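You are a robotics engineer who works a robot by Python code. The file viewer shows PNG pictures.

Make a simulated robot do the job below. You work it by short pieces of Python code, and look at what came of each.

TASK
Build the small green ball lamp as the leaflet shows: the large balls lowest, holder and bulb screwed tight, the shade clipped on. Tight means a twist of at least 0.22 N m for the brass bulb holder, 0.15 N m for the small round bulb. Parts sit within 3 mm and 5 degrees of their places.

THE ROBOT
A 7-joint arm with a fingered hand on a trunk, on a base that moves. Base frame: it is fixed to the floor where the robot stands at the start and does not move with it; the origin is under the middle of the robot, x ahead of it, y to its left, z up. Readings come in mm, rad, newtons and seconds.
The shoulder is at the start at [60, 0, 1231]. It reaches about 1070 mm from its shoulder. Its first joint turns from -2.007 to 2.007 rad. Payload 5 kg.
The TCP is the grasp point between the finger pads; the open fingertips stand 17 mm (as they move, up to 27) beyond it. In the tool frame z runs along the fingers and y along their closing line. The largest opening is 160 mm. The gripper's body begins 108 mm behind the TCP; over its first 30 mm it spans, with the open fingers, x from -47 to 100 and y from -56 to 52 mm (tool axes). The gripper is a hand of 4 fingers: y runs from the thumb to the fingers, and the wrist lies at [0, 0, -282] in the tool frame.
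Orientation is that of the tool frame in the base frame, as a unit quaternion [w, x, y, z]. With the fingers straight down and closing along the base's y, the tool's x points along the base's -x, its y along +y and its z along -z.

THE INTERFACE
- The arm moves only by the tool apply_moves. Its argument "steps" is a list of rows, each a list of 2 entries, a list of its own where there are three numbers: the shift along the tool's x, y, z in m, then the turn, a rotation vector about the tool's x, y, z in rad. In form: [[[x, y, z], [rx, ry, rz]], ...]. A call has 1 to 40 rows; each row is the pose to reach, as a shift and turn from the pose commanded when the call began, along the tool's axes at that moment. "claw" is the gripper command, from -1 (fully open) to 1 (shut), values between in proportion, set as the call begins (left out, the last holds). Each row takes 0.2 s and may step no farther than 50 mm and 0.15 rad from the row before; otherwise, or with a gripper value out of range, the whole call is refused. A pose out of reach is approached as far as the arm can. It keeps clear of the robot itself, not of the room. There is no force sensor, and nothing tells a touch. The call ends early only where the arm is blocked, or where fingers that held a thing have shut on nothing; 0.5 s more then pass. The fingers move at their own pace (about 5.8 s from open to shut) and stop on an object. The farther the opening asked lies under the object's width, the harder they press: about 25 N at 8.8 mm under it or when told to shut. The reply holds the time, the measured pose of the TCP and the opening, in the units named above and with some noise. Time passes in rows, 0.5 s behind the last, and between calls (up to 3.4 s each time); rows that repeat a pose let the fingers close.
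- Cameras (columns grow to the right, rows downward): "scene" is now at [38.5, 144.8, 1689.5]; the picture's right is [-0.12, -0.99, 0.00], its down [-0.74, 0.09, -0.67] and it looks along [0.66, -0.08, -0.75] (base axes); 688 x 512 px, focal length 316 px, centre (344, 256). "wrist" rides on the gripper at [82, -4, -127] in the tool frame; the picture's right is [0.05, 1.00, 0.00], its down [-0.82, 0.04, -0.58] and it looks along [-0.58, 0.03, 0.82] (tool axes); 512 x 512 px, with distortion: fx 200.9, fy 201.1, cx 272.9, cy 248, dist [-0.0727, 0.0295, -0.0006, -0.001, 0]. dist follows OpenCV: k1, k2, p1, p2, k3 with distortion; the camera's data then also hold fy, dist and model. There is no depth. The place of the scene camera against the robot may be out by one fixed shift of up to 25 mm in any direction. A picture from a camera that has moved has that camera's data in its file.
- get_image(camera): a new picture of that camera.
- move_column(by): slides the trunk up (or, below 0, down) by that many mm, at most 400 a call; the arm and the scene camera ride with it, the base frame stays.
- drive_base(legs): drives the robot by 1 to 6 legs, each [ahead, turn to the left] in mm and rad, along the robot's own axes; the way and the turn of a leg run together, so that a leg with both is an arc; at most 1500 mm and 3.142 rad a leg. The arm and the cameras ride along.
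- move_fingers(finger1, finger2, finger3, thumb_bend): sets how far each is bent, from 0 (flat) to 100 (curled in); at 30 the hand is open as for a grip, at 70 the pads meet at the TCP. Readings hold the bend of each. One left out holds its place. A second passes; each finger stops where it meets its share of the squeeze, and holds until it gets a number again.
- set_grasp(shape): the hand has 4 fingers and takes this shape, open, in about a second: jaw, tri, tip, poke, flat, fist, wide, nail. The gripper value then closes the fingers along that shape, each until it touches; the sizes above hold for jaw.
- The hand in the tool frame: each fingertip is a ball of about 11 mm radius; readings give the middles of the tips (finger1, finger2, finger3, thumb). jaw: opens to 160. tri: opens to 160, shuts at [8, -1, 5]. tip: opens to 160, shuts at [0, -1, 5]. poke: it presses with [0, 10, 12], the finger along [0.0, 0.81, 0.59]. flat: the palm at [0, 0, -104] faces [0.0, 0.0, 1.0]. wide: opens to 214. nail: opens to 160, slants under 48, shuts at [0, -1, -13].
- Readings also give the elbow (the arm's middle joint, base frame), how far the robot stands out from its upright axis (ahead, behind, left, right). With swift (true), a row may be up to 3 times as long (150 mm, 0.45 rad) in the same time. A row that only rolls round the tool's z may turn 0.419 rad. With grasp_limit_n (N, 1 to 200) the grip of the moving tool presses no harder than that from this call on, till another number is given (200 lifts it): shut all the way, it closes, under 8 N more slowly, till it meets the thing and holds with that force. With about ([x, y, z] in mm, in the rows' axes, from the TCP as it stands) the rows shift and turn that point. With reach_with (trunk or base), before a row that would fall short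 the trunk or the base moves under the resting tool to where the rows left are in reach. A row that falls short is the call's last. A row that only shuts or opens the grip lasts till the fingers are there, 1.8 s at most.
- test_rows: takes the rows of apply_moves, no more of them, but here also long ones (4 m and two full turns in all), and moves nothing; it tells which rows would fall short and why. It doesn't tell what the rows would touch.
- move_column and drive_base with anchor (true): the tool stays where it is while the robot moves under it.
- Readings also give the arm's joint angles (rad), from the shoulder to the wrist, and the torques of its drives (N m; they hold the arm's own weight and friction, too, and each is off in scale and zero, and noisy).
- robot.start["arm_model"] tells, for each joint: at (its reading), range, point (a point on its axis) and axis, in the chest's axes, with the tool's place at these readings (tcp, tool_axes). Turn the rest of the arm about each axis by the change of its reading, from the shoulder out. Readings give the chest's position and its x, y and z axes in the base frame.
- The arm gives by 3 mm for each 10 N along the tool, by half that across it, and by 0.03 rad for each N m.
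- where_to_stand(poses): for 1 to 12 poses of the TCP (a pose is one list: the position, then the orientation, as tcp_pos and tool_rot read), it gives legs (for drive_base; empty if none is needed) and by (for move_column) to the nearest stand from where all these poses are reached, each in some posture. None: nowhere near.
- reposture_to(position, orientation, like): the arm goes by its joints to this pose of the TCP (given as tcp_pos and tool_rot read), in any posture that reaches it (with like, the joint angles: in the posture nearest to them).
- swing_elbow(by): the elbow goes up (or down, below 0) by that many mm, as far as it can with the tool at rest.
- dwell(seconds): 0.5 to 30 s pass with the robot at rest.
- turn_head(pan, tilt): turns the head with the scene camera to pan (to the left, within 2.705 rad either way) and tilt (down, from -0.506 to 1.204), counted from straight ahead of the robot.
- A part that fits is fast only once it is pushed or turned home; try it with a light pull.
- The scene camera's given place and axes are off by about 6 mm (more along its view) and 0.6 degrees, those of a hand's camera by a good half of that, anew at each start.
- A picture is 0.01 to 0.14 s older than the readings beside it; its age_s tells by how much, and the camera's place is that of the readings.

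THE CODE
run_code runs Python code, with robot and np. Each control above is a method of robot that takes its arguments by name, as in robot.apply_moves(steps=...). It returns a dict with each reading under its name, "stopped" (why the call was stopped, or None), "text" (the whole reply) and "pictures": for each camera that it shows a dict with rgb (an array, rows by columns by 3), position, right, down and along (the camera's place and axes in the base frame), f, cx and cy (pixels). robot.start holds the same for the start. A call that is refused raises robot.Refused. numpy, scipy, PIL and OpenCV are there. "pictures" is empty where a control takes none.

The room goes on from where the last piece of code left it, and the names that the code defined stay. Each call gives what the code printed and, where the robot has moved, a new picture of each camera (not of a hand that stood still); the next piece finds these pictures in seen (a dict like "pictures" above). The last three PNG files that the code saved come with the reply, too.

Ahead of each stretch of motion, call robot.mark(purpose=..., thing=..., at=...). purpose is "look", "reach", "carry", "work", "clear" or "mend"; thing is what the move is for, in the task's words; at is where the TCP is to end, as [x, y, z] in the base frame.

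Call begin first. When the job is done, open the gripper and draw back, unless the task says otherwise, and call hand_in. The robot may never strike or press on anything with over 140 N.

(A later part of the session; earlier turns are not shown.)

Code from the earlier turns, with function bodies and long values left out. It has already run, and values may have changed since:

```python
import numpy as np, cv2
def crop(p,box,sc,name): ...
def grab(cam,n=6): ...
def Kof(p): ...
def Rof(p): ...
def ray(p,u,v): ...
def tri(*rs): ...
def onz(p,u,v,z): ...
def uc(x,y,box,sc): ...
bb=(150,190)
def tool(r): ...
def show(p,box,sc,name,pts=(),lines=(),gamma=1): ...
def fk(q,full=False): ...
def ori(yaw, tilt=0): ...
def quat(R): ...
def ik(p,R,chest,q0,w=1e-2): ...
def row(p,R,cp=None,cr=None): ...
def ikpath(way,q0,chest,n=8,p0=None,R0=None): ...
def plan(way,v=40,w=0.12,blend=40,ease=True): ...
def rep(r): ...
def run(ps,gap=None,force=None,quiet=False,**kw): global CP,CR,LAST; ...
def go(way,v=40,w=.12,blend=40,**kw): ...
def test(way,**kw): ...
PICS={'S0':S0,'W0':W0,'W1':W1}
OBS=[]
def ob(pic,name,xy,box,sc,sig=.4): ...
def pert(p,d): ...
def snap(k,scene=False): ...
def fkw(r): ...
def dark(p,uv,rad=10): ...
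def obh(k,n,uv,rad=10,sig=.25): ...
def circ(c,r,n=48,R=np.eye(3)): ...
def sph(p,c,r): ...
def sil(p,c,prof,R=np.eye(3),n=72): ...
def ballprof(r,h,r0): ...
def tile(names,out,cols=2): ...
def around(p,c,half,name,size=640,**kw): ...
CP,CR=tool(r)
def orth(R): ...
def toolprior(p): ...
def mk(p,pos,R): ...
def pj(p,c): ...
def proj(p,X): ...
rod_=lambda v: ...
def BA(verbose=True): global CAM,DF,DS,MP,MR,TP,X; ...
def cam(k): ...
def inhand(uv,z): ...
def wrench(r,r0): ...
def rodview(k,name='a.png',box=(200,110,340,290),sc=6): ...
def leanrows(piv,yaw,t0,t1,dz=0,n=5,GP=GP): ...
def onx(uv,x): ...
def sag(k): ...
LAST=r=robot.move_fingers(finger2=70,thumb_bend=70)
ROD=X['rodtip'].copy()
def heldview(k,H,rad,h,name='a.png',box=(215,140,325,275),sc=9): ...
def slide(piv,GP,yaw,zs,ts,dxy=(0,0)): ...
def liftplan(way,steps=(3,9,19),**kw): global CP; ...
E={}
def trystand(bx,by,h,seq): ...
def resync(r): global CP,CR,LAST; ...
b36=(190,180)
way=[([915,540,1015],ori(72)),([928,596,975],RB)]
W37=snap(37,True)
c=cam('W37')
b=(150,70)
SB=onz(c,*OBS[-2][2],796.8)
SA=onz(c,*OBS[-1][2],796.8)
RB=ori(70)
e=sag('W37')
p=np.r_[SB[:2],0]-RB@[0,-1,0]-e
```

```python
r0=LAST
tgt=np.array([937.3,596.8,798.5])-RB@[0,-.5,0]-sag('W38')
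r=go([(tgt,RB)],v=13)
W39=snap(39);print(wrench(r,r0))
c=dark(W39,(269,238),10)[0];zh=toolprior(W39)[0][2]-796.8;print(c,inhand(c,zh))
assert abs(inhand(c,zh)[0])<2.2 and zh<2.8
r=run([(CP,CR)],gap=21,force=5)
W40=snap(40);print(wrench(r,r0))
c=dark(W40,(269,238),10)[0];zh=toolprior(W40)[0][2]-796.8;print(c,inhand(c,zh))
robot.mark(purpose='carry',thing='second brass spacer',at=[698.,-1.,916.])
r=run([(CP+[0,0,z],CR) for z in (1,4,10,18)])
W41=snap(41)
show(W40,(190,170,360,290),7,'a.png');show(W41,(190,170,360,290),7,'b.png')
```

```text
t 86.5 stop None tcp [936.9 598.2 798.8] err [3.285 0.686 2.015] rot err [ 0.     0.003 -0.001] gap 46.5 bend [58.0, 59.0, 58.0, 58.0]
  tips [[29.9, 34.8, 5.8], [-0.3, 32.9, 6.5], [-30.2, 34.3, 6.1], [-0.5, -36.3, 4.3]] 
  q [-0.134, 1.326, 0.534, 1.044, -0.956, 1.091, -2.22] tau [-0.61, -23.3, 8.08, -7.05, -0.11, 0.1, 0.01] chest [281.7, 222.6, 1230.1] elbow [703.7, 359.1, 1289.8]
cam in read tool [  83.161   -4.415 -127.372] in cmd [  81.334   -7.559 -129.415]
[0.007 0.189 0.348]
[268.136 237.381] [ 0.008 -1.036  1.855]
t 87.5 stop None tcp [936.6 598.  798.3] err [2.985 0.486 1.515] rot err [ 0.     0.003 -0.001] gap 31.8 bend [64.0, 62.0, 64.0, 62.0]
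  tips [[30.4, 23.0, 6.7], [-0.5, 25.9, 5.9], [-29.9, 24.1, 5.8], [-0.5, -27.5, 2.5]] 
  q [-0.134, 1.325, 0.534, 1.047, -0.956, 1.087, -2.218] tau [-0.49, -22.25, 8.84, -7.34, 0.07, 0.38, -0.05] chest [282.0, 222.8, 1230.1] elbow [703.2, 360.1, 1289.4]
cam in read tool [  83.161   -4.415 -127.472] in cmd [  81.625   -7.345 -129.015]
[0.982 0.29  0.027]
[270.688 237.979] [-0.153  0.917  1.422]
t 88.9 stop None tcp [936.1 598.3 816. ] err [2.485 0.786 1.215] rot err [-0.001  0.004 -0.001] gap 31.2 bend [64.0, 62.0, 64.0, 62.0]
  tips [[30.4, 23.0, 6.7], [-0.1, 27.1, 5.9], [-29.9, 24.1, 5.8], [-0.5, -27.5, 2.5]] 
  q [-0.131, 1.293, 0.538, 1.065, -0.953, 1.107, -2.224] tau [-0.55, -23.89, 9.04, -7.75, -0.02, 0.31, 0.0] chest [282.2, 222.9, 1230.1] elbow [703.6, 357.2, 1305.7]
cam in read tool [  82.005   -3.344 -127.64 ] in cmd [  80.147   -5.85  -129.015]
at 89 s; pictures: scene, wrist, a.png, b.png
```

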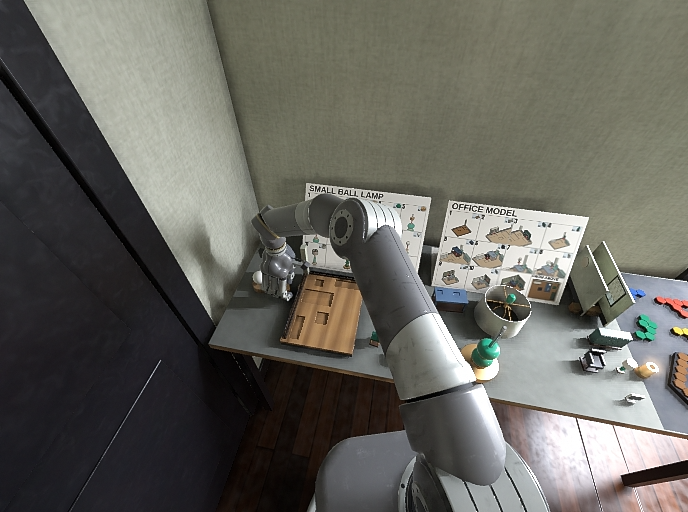

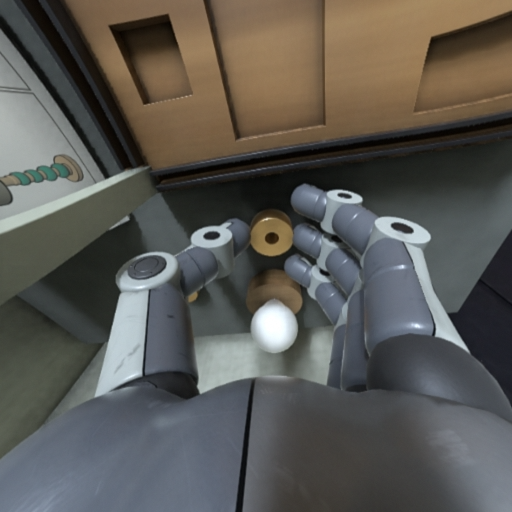

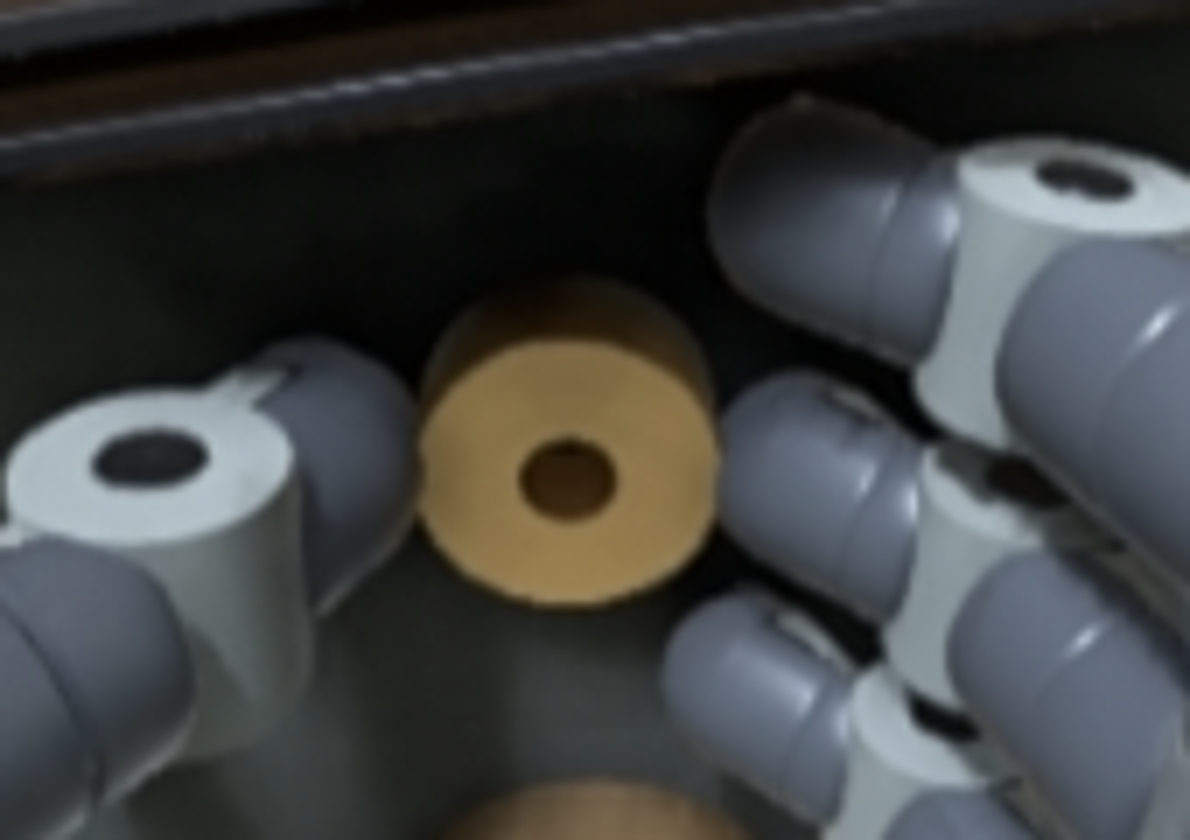

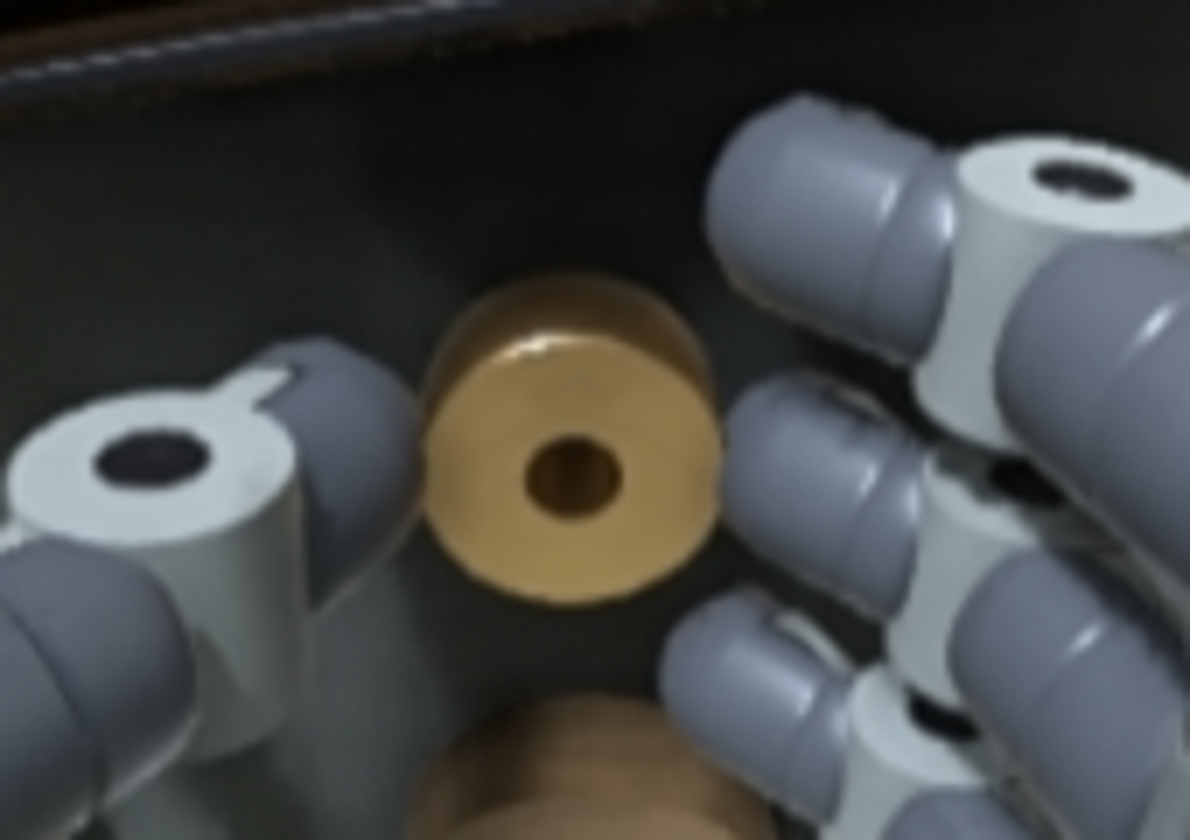

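```python
RV=ori(0)
c=dark(W41,(271,238),10)[0];H=inhand(c,1.8);print(c,H)
pH=ROD-RV@H-[2,-1.5,0]
way=[(CP+[-6,0,70],RB),([880,560,1000],ori(64)),([790,250,1066],ori(32)),(np.r_[pH[:2],1068],RV)]
test(way,v=38)
r=go(way,v=38,blend=80)
W42=snap(42,True)
c=dark(W42,(271,238),10)[0];print(c,sag('W42'))
heldview('W42',H,17,16,box=(215,125,325,265))
```

```text
[271.38  237.697] [-0.113  1.438  1.8  ]
every row is in reach
t 94.0 stop None tcp [ 697.5    0.4 1068.7] err [0.866 1.005 0.7  ] rot err [-0.002  0.    -0.004] gap 28.4 bend [64.0, 62.0, 64.0, 63.0]
  tips [[29.7, 22.2, 5.6], [0.0, 26.1, 6.9], [-29.8, 22.8, 6.1], [0.0, -26.7, 3.7]] 
  q [1.063, 0.225, 0.367, 2.147, -0.358, 0.916, -2.279] tau [-0.67, -11.36, 1.19, -8.7, -0.08, 0.13, 0.05] chest [281.4, 224.6, 1231.1] elbow [426.4, 144.2, 1601.3]
cam in read tool [  81.284   -4.378 -126.292] in cmd [  80.434   -2.795 -127.   ]
[268.561 236.684] [1.022 1.125 0.43 ]
hole bottom [ 697.788    1.901 1050.626] [698.747  -0.667 998.235]
at 94 s; pictures: scene, wrist, a.png
```

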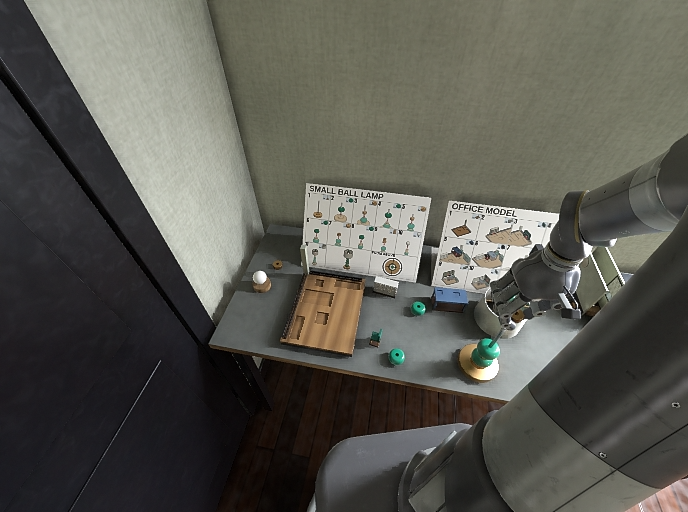

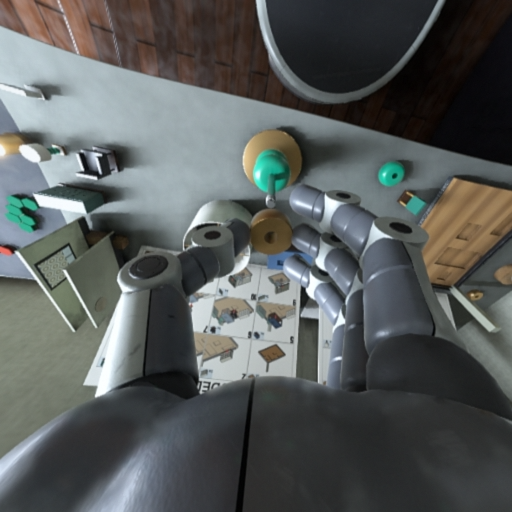

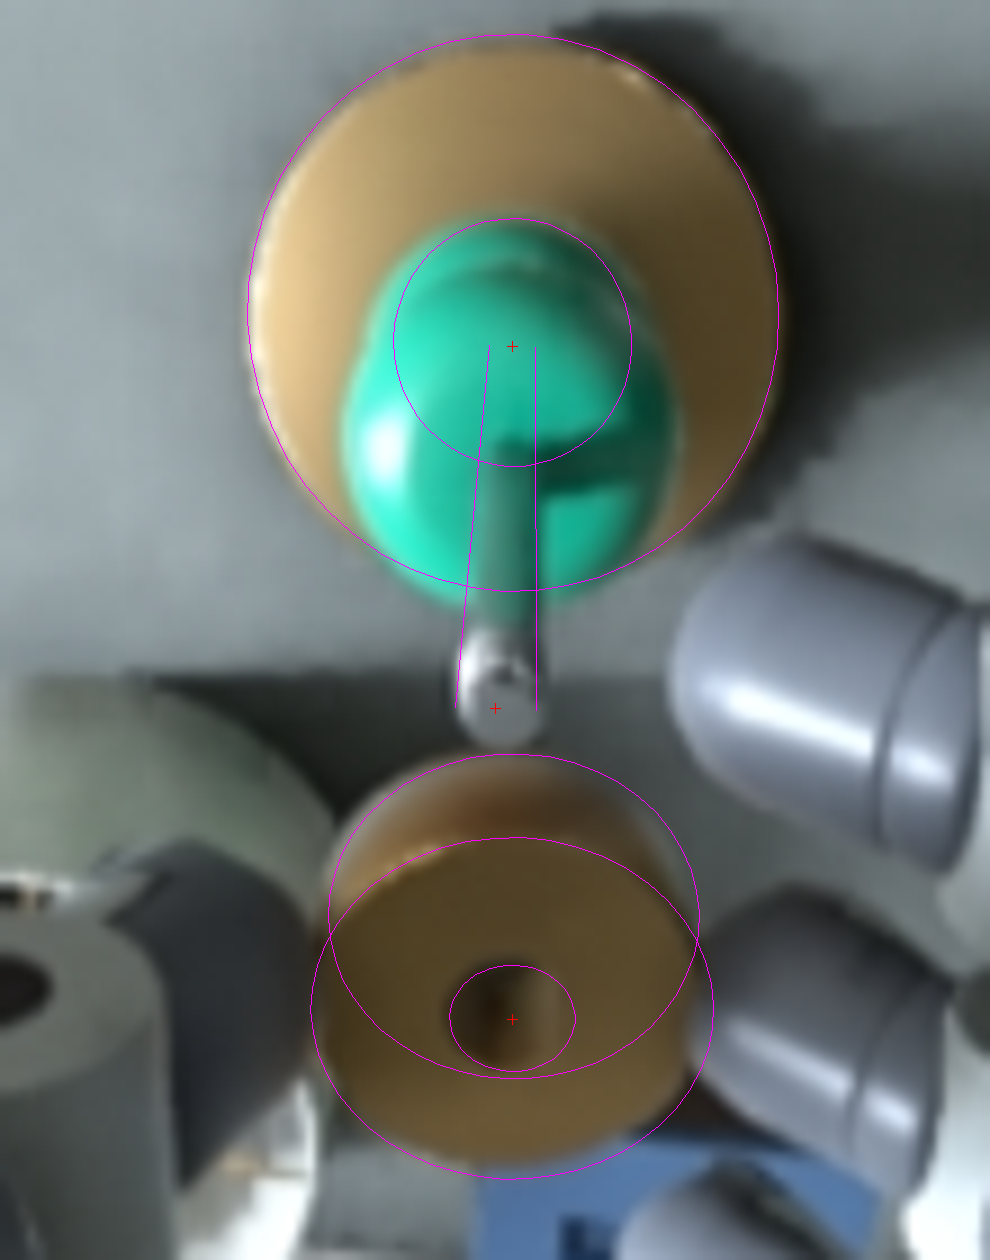

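```python
ob('W42','rodtip',(501,709),(215,125),9,.3)
Hb=np.array([.1,.2,18.5]);H=np.array([.2,.6,2.4])
RODw=ROD+[0.1,.6,0]
pH=RODw+[0,0,4]-RV@Hb-sag('W42')
r=go([(pH,RV)],v=16)
W43=snap(43);print(sag('W43'))
heldview('W43',H,16.6,16,box=(215,125,325,265))
```

```text
t 95.2 stop None tcp [ 700.2   -0.2 1022.7] err [2.275 1.191 2.396] rot err [-0.004  0.002 -0.004] gap 28.4 bend [64.0, 62.0, 64.0, 63.0]
  tips [[29.7, 22.2, 5.6], [0.0, 26.1, 6.9], [-29.8, 22.8, 6.1], [0.0, -26.7, 3.7]] 
  q [1.075, 0.323, 0.389, 2.171, -0.403, 0.789, -2.169] tau [-0.9, -12.18, 2.19, -7.81, -0.08, 0.1, 0.03] chest [281.5, 224.4, 1231.6] elbow [448.7, 116.2, 1583.0]
cam in read tool [  83.335   -5.443 -127.513] in cmd [  80.825   -3.409 -130.096]
[1.543 0.91  2.84 ]
hole bottom [ 699.252    0.05  1004.743] [698.747  -0.667 998.235]
at 95 s; pictures: scene, wrist, a.png
```

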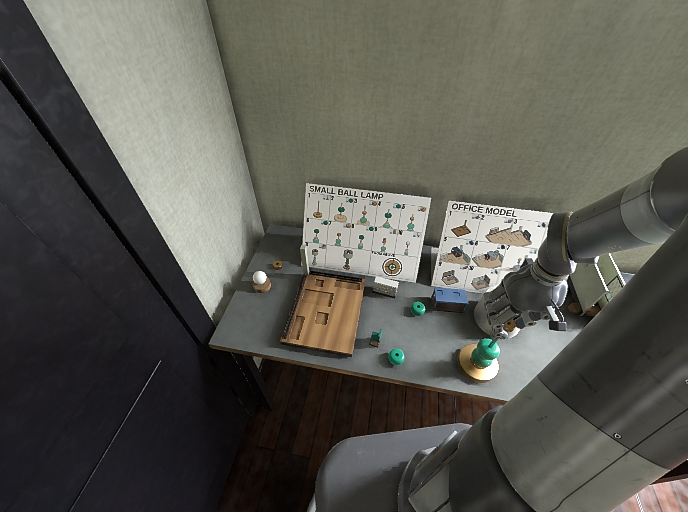

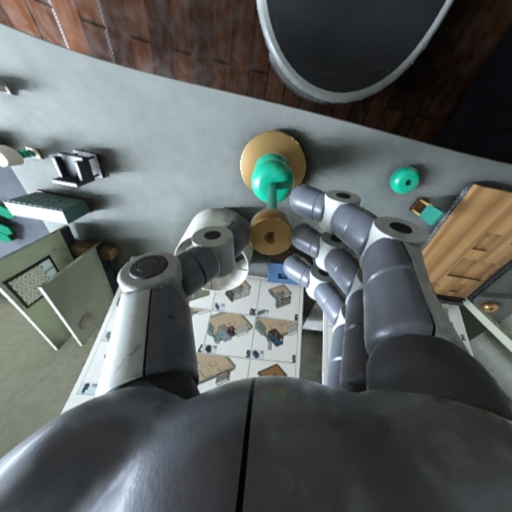

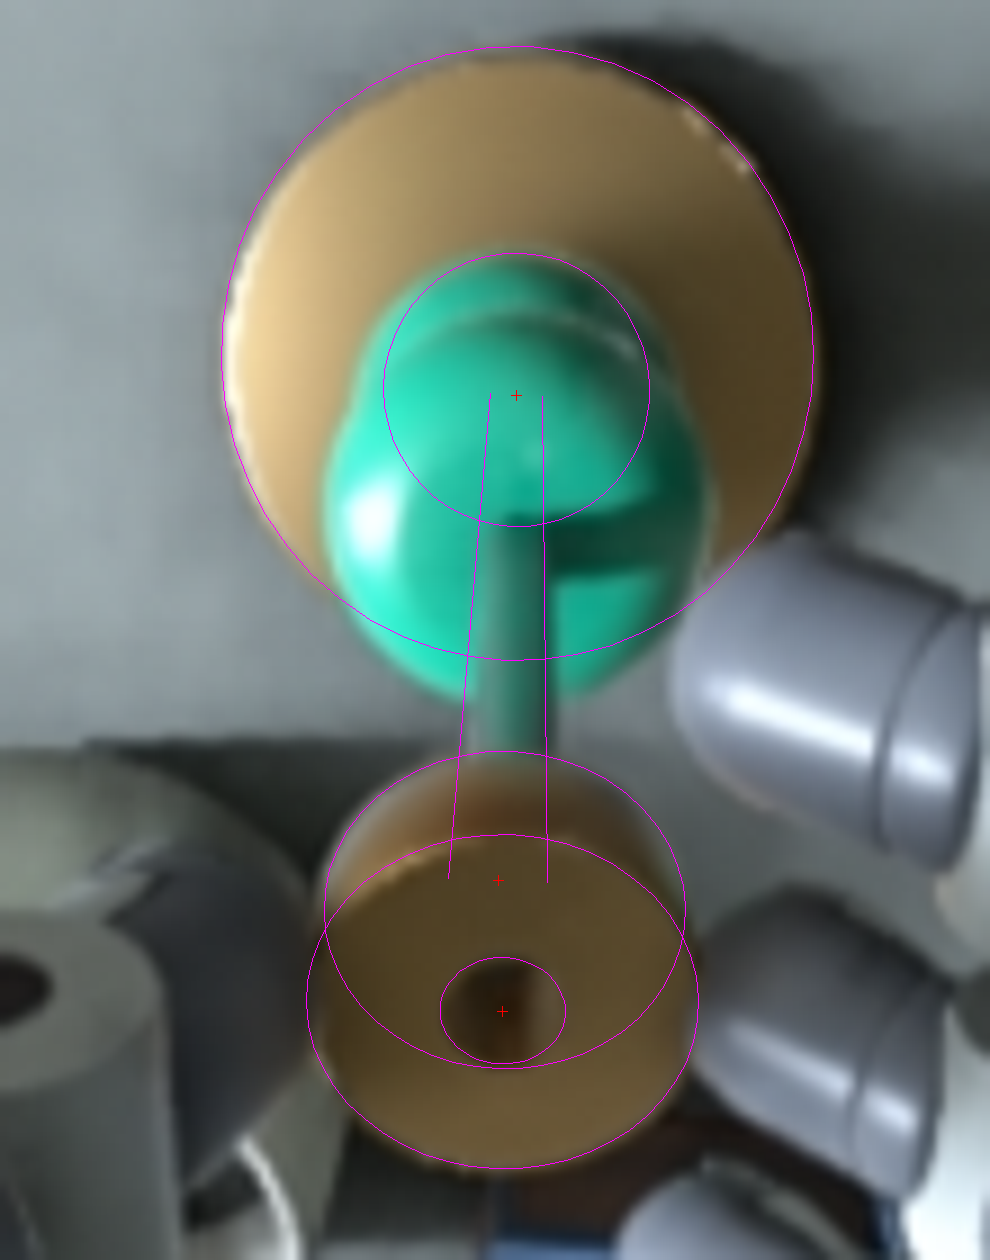

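```python
r0=LAST
r=run([(CP+[0,.5,-z],CR) for z in (3,5.5,8,10,12)])
W44=snap(44);F=wrench(r,r0);print(F,sag('W44'));heldview('W44',H,16.6,16,box=(215,125,325,265))
assert np.linalg.norm(F)<2.3
zt=896.6+18.5+1.5-sag('W44')[2]
r=go([(np.r_[CP[:2],zt],CR)],v=16)
W45=snap(45);print(wrench(r,r0),sag('W45'));heldview('W45',H,16.6,16,'b.png',box=(190,120,350,400),sc=4.5)
```

```text
t 96.5 stop None tcp [ 699.2    0.9 1010.6] err [1.275 1.791 2.296] rot err [-0.004  0.    -0.004] gap 28.4 bend [64.0, 62.0, 64.0, 63.0]
  tips [[29.7, 22.2, 5.6], [0.0, 26.1, 6.9], [-29.8, 22.8, 6.1], [0.0, -26.7, 3.7]] 
  q [1.065, 0.346, 0.38, 2.182, -0.41, 0.752, -2.145] tau [-1.19, -11.53, 1.92, -7.68, -0.16, 0.27, 0.06] chest [281.5, 224.3, 1231.6] elbow [453.3, 109.2, 1583.1]
cam in read tool [  81.178   -5.835 -127.478] in cmd [  79.925   -3.209 -129.796]
[0.598 0.021 0.472] [1.142 1.565 2.531]
hole bottom [698.865   1.217 992.433] [698.747  -0.667 998.235]
t 98.4 stop None tcp [698.9   0.9 914.8] err [0.975 1.791 0.731] rot err [-0.002  0.    -0.004] gap 29.4 bend [64.0, 63.0, 64.0, 62.0]
  tips [[29.7, 22.2, 5.6], [-0.1, 25.5, 7.2], [-29.8, 22.8, 6.1], [-0.1, -27.6, 4.1]] 
  q [0.967, 0.56, 0.272, 2.19, -0.482, 0.497, -1.955] tau [-0.53, -14.01, 1.91, -3.68, -0.1, 0.67, 0.04] chest [281.7, 224.2, 1231.6] elbow [510.1, 63.6, 1536.5]
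cam in read tool [  81.081   -5.08  -127.79 ] in cmd [  80.125   -2.709 -128.531]
[ 3.497 -1.6   -1.861] [1.36  1.579 1.236]
hole bottom [699.094   1.225 896.903] [698.747  -0.667 998.235]
at 98 s; pictures: scene, wrist, a.png, b.png
```

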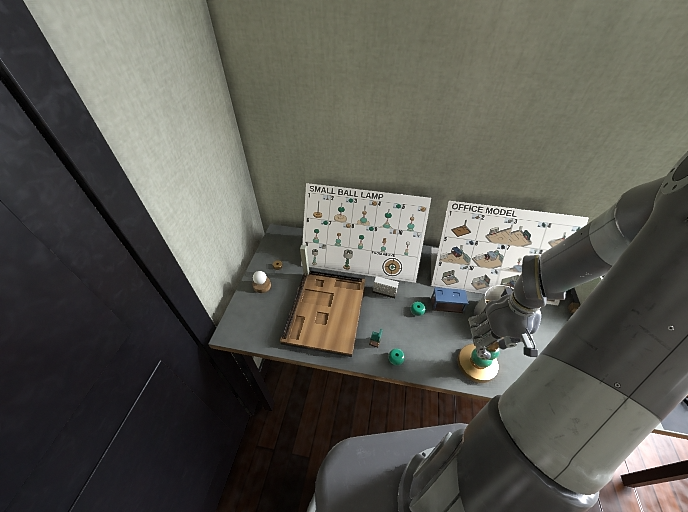

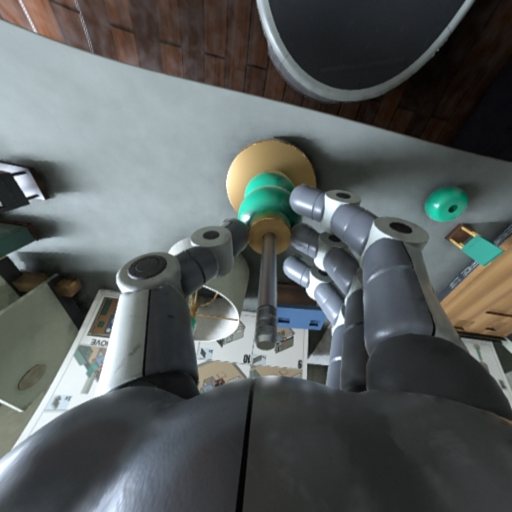

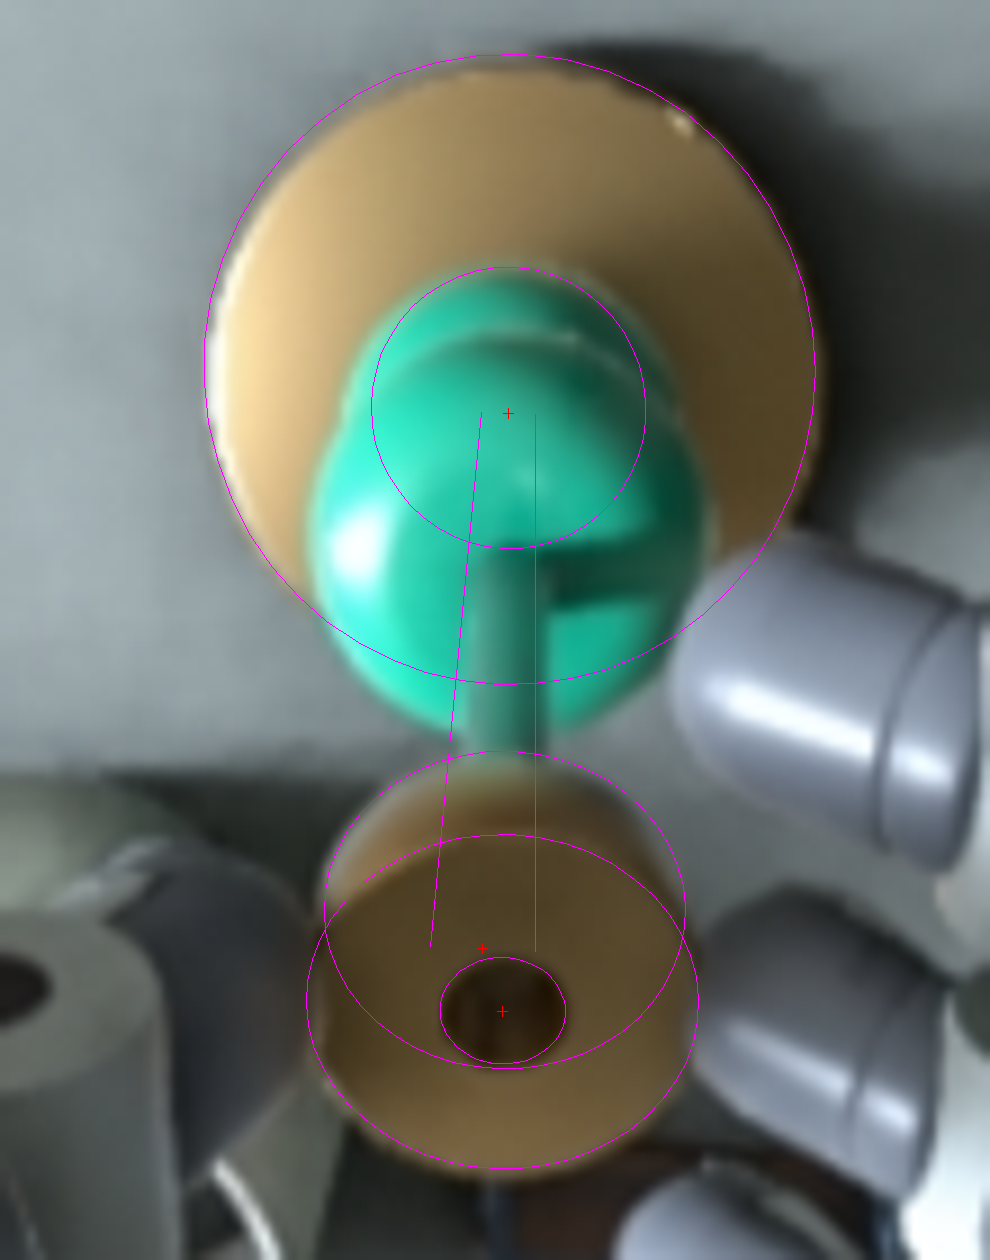

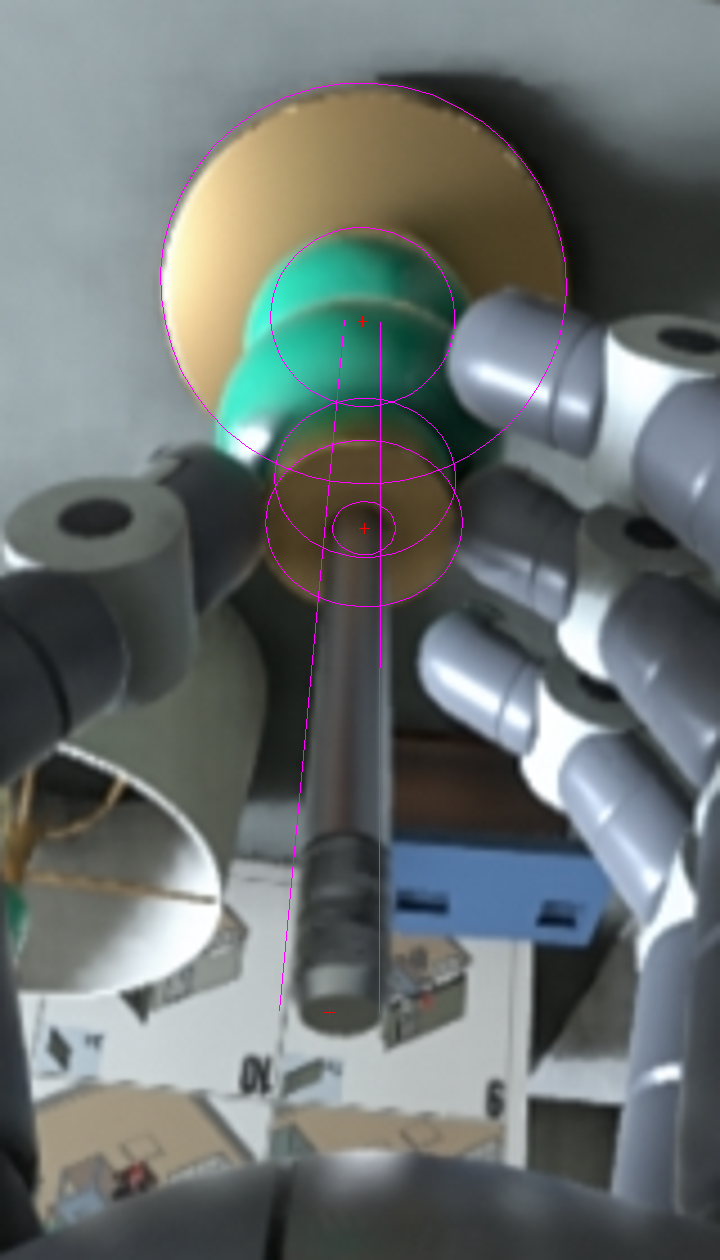

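```python
ob('W45','rodtip',(339,1013),(190,120),4.5,.4)
robot.mark(purpose='clear',thing='second brass spacer',at=[699.,0.,1025.])
r=run([(CP,CR)],gap=62,force=10)
obh('W42','S1',(396,175),5);obh('W43','S1',(408,182),5);obh('W45','S1',(453,209),8)
show(W43,(370,150,470,240),8,'a.png')
for k in('W10','W11','W12','W31'):
    obh(k,'S2',proj(cam(k),E['S2']+[0,0,2])[0],4)
print(tri(*[ray(cam(o[0]),*o[2]) for o in OBS if o[1]=='S1']),tri(*[ray(cam(o[0]),*o[2]) for o in OBS if o[1]=='S2']))
show(PICS['S42'],(355,265,475,375),8,'b.png')
show(W45,(405,175,512,280),8,'c.png')
```

```text
t 99.8 stop None tcp [698.1   0.5 915.2] err [0.175 1.391 1.131] rot err [-0.004  0.    -0.004] gap 60.5 bend [55.0, 54.0, 55.0, 55.0]
  tips [[29.9, 40.3, 7.6], [-0.1, 42.2, 6.6], [-29.7, 41.2, 6.7], [0.1, -42.8, 3.5]] 
  q [0.967, 0.559, 0.271, 2.192, -0.482, 0.497, -1.953] tau [-0.61, -13.51, 2.41, -5.35, -0.09, 0.19, -0.01] chest [281.4, 224.4, 1231.6] elbow [512.2, 66.2, 1538.0]
W42 S1 [394.143 175.5  ] [4.268 5.803]
W43 S1 [407.746 182.306] [4.608 6.147]
W45 S1 [452.12  208.289] [5.352 9.509]
W10 S2 [268.06  298.842] [2.505 3.361]
W11 S2 [267.928 274.049] [2.34  2.857]
W12 S2 [268.127 278.863] [2.824 4.051]
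W31 S2 [267.142 275.124] [2.66  3.237]
(array([708.399, 235.991, 808.73 ]), [0.3, 0.2, 0.1]) (array([874.892, 150.377, 810.956]), [0.3, 1.5, 1.3, 0.5])
at 100 s; pictures: scene, wrist, a.png, b.png, c.png
```

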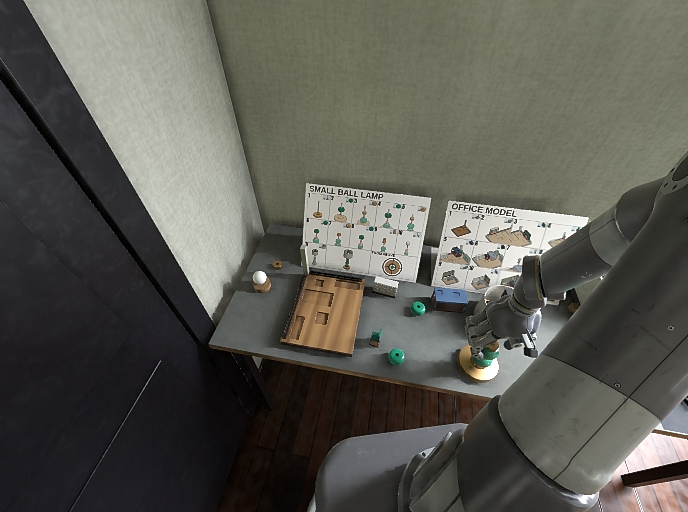

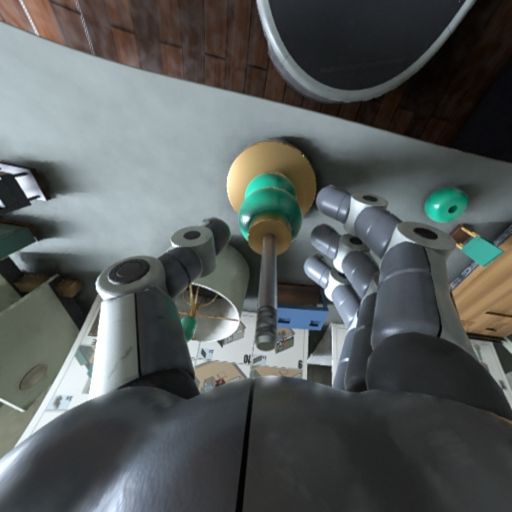

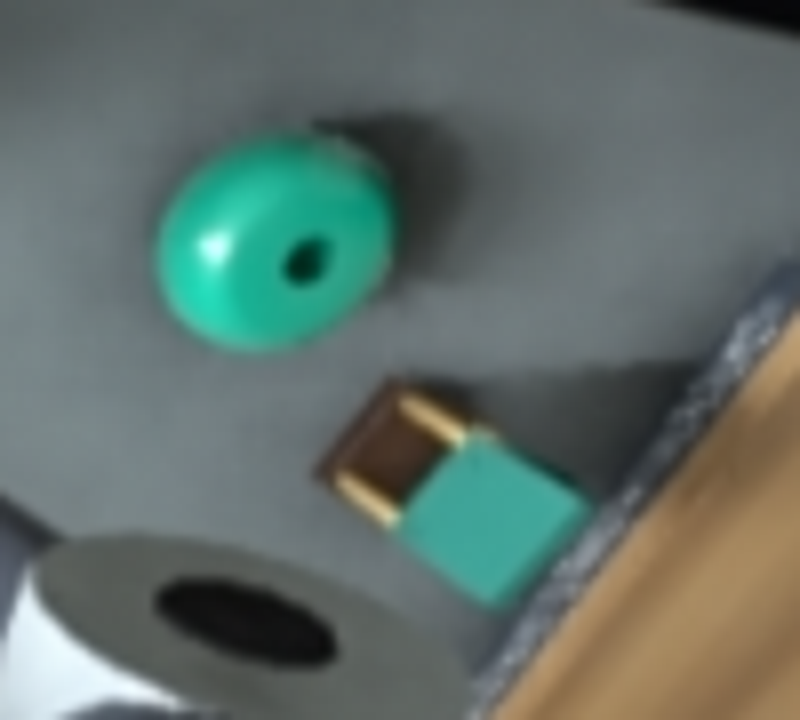

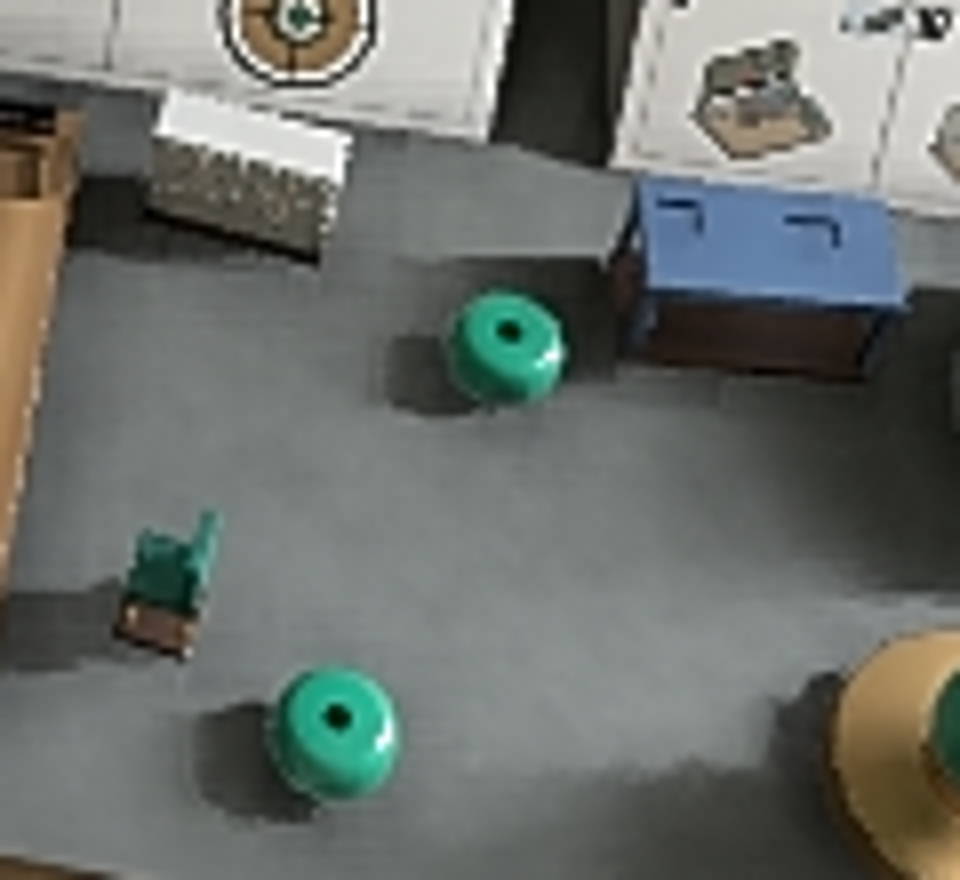

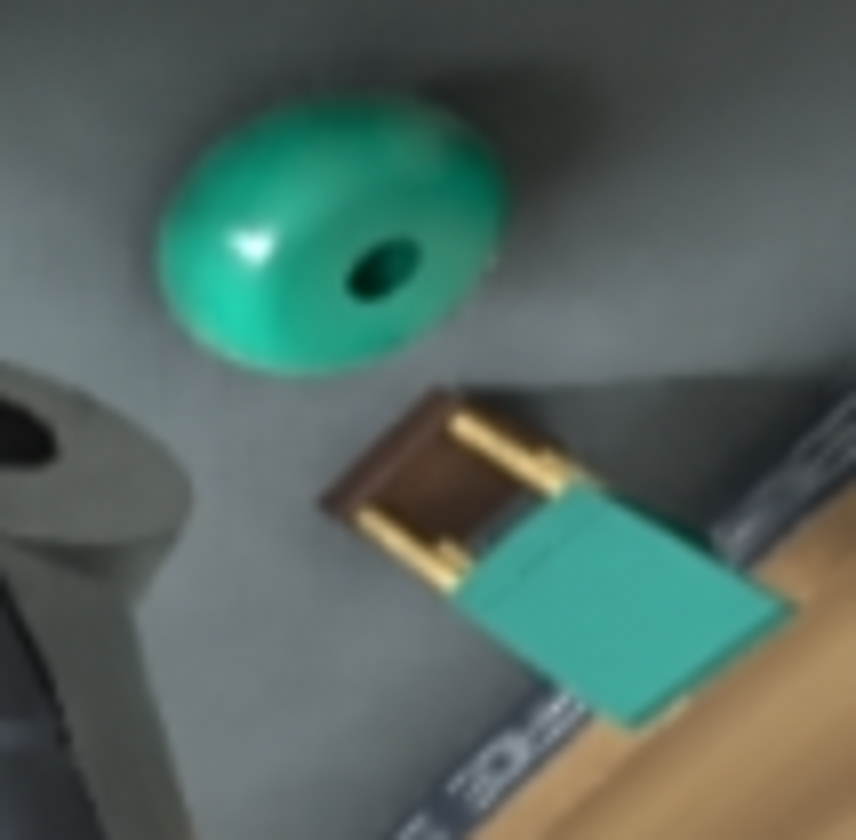

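```python
OBS[:]=[o for o in OBS if o[1]!='S2']
print(onz(cam('W43'),*uc(392,378,(370,150),8),784),onz(cam('W43'),*uc(312,470,(370,150),8),784))
B1=np.array([708.4,236.3,808.6]);RS=ori(38)
robot.mark(purpose='reach',thing='first small ball',at=[708.,236.,799.])
way=[(np.r_[CP[:2],1035],CR),([712,120,1030],ori(18)),(np.r_[B1[:2],930]+[0,-8,0],RS),(np.r_[B1[:2],835]-RS@[0,-1,0]-[1.5,0,0],RS)]
test(way,v=32)
r=go(way,v=32,blend=22,gap=64)
W46=snap(46)
obh('W46','S1',proj(cam('W46'),B1)[0],11)
print(onz(cam('W46'),*OBS[-1][2],B1[2]),sag('W46'),tri(*[ray(cam(o[0]),*o[2]) for o in OBS if o[1]=='S1']))
c=cam('W46');around(c,B1,50,'a.png',size=900,lines=[sil(c,B1-[0,0,14],ballprof(24,28,11))])
```

```text
[741.2   286.533 784.   ] [765.932 276.807 784.   ]
every row is in reach
t 103.7 stop None tcp [706.6 239.3 838.8] err [0.316 2.212 3.8  ] rot err [-0.     0.006 -0.001] gap 62.6 bend [54.0, 54.0, 54.0, 54.0]
  tips [[29.8, 41.5, 6.9], [-0.1, 42.2, 6.6], [-30.2, 43.4, 7.0], [0.1, -44.3, 4.4]] 
  q [0.311, 0.7, 0.185, 2.32, -0.777, 0.208, -1.585] tau [-0.8, -14.0, 1.39, -1.82, -0.14, 0.04, 0.06] chest [281.3, 224.6, 1231.6] elbow [620.0, 193.8, 1499.2]
cam in read tool [  81.421   -4.27  -127.21 ] in cmd [  79.177   -3.099 -131.4  ]
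W46 S1 [266.27  219.499] [10.047 11.764]
[708.375 236.65  808.6  ] [0.567 2.424 3.858] (array([708.688, 236.771, 807.765]), [0.3, 0.3, 0.2, 0.1])
at 104 s; pictures: scene, wrist, a.png
```

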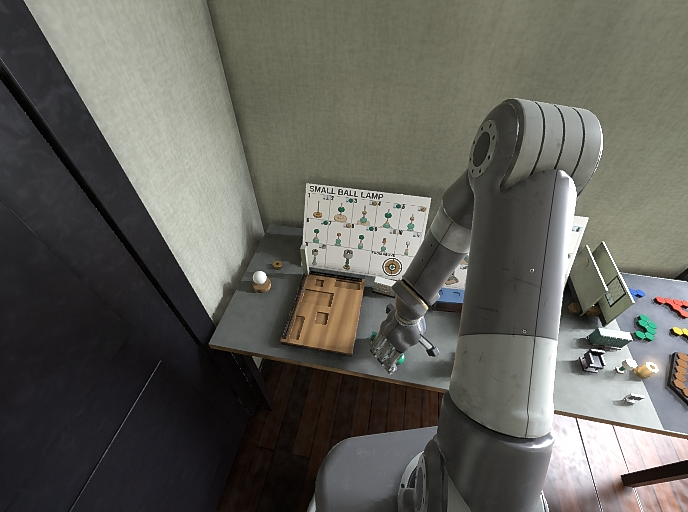

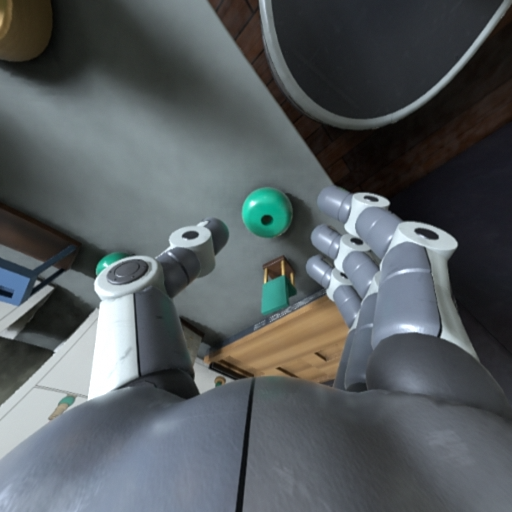

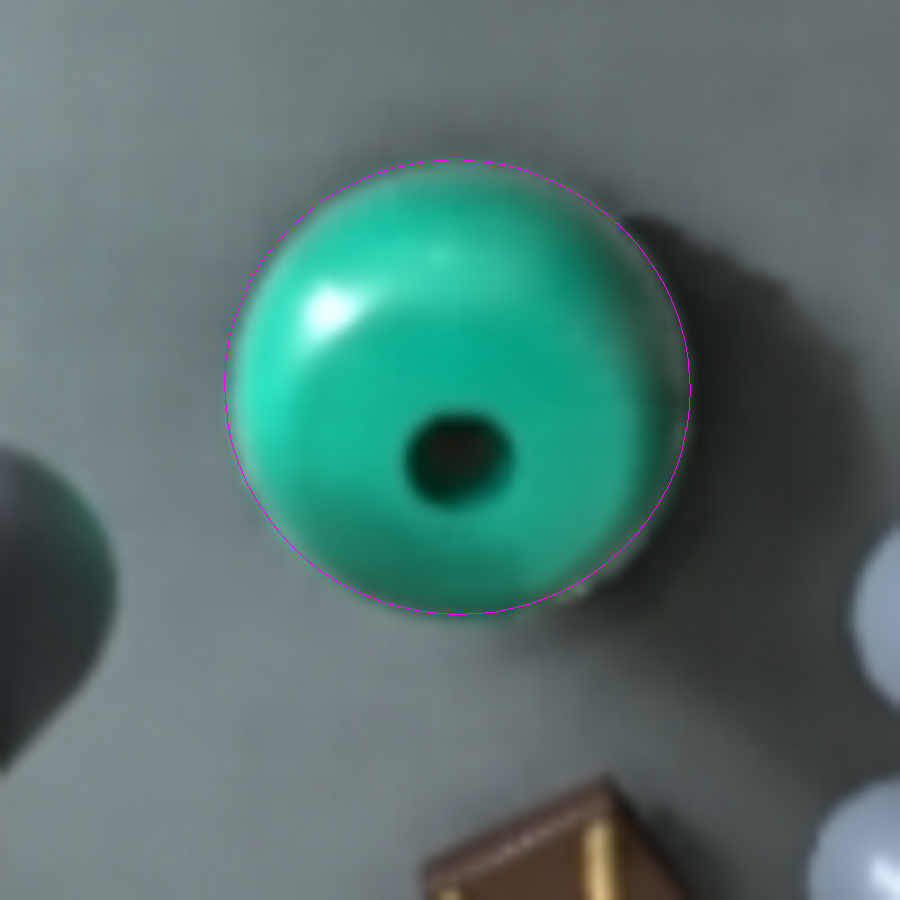

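```python
r0=LAST
tgt=np.array([708.5,236.7,798.5])-RS@[0,-.5,0]-sag('W46')
r=go([(tgt,RS)],v=14)
W47=snap(47);print(wrench(r,r0))
c=dark(W47,(269,246),11)[0];zh=toolprior(W47)[0][2]-B1[2];print(c,inhand(c,zh))
assert abs(inhand(c,zh)[0])<2.2 and zh<-8.5
r=run([(CP,CR)],gap=0,force=8)
W48=snap(48);print(wrench(r,r0))
c=dark(W48,(269,246),11)[0];zh=toolprior(W48)[0][2]-B1[2];print(c,inhand(c,zh))
robot.mark(purpose='carry',thing='first small ball',at=[699.,0.,932.])
r=run([(CP+[0,0,z],CR) for z in (1,4,10,18)])
W49=snap(49);c=dark(W49,(269,246),11)[0];print(c,inhand(c,zh))
show(W48,(190,170,360,290),7,'a.png');show(W49,(190,170,360,290),7,'b.png')
```

```text
t 104.9 stop None tcp [707.1 235.4 798. ] err [-0.525  0.73   3.358] rot err [ 0.002  0.007 -0.001] gap 62.6 bend [54.0, 54.0, 54.0, 54.0]
  tips [[29.8, 41.5, 6.9], [-0.1, 42.2, 6.6], [-30.8, 41.5, 6.3], [0.1, -44.3, 4.4]] 
  q [0.23, 0.81, 0.087, 2.276, -0.785, 0.101, -1.518] tau [-0.42, -12.59, 0.79, -1.39, -0.16, 0.05, -0.04] chest [281.4, 223.0, 1231.2] elbow [650.3, 210.1, 1471.2]
cam in read tool [  82.03    -4.247 -128.969] in cmd [  81.436   -3.975 -132.658]
[-0.061  0.544  4.254]
[269.385 246.504] [-0.282  0.106 -9.758]
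t 108.2 stop None tcp [709.2 234.2 797.7] err [ 1.575 -0.47   3.058] rot err [-0.002  0.006 -0.003] gap 28.1 bend [71.0, 59.0, 70.0, 59.0]
  tips [[30.5, 9.7, 6.0], [0.4, 31.5, 6.4], [-29.8, 9.9, 5.9], [-0.7, -33.5, 4.4]] 
  q [0.222, 0.81, 0.08, 2.274, -0.784, 0.101, -1.513] tau [-0.51, -13.45, -0.52, -1.04, -0.08, 0.05, 0.0] chest [281.6, 223.1, 1231.0] elbow [647.1, 214.1, 1468.4]
cam in read tool [  81.532   -4.384 -127.448] in cmd [  79.87    -5.707 -130.958]
[0.018 1.266 2.515]
[269.623 246.449] [  0.377   0.262 -10.623]
t 109.4 stop None tcp [707.7 237.4 815.1] err [0.075 2.73  2.458] rot err [-0.001  0.004 -0.003] gap 28.1 bend [71.0, 60.0, 70.0, 59.0]
  tips [[30.4, 7.9, 6.1], [0.4, 31.5, 6.4], [-29.8, 9.9, 5.9], [-0.7, -33.5, 4.4]] 
  q [0.251, 0.764, 0.117, 2.295, -0.787, 0.14, -1.532] tau [0.01, -14.14, 1.51, -1.9, -0.12, 0.23, -0.06] chest [281.6, 223.1, 1231.0] elbow [636.3, 206.4, 1483.6]
cam in read tool [  82.323   -4.17  -126.795] in cmd [  80.116   -1.961 -129.558]
[269.635 246.481] [  0.35    0.271 -10.623]
at 109 s; pictures: scene, wrist, a.png, b.png
```

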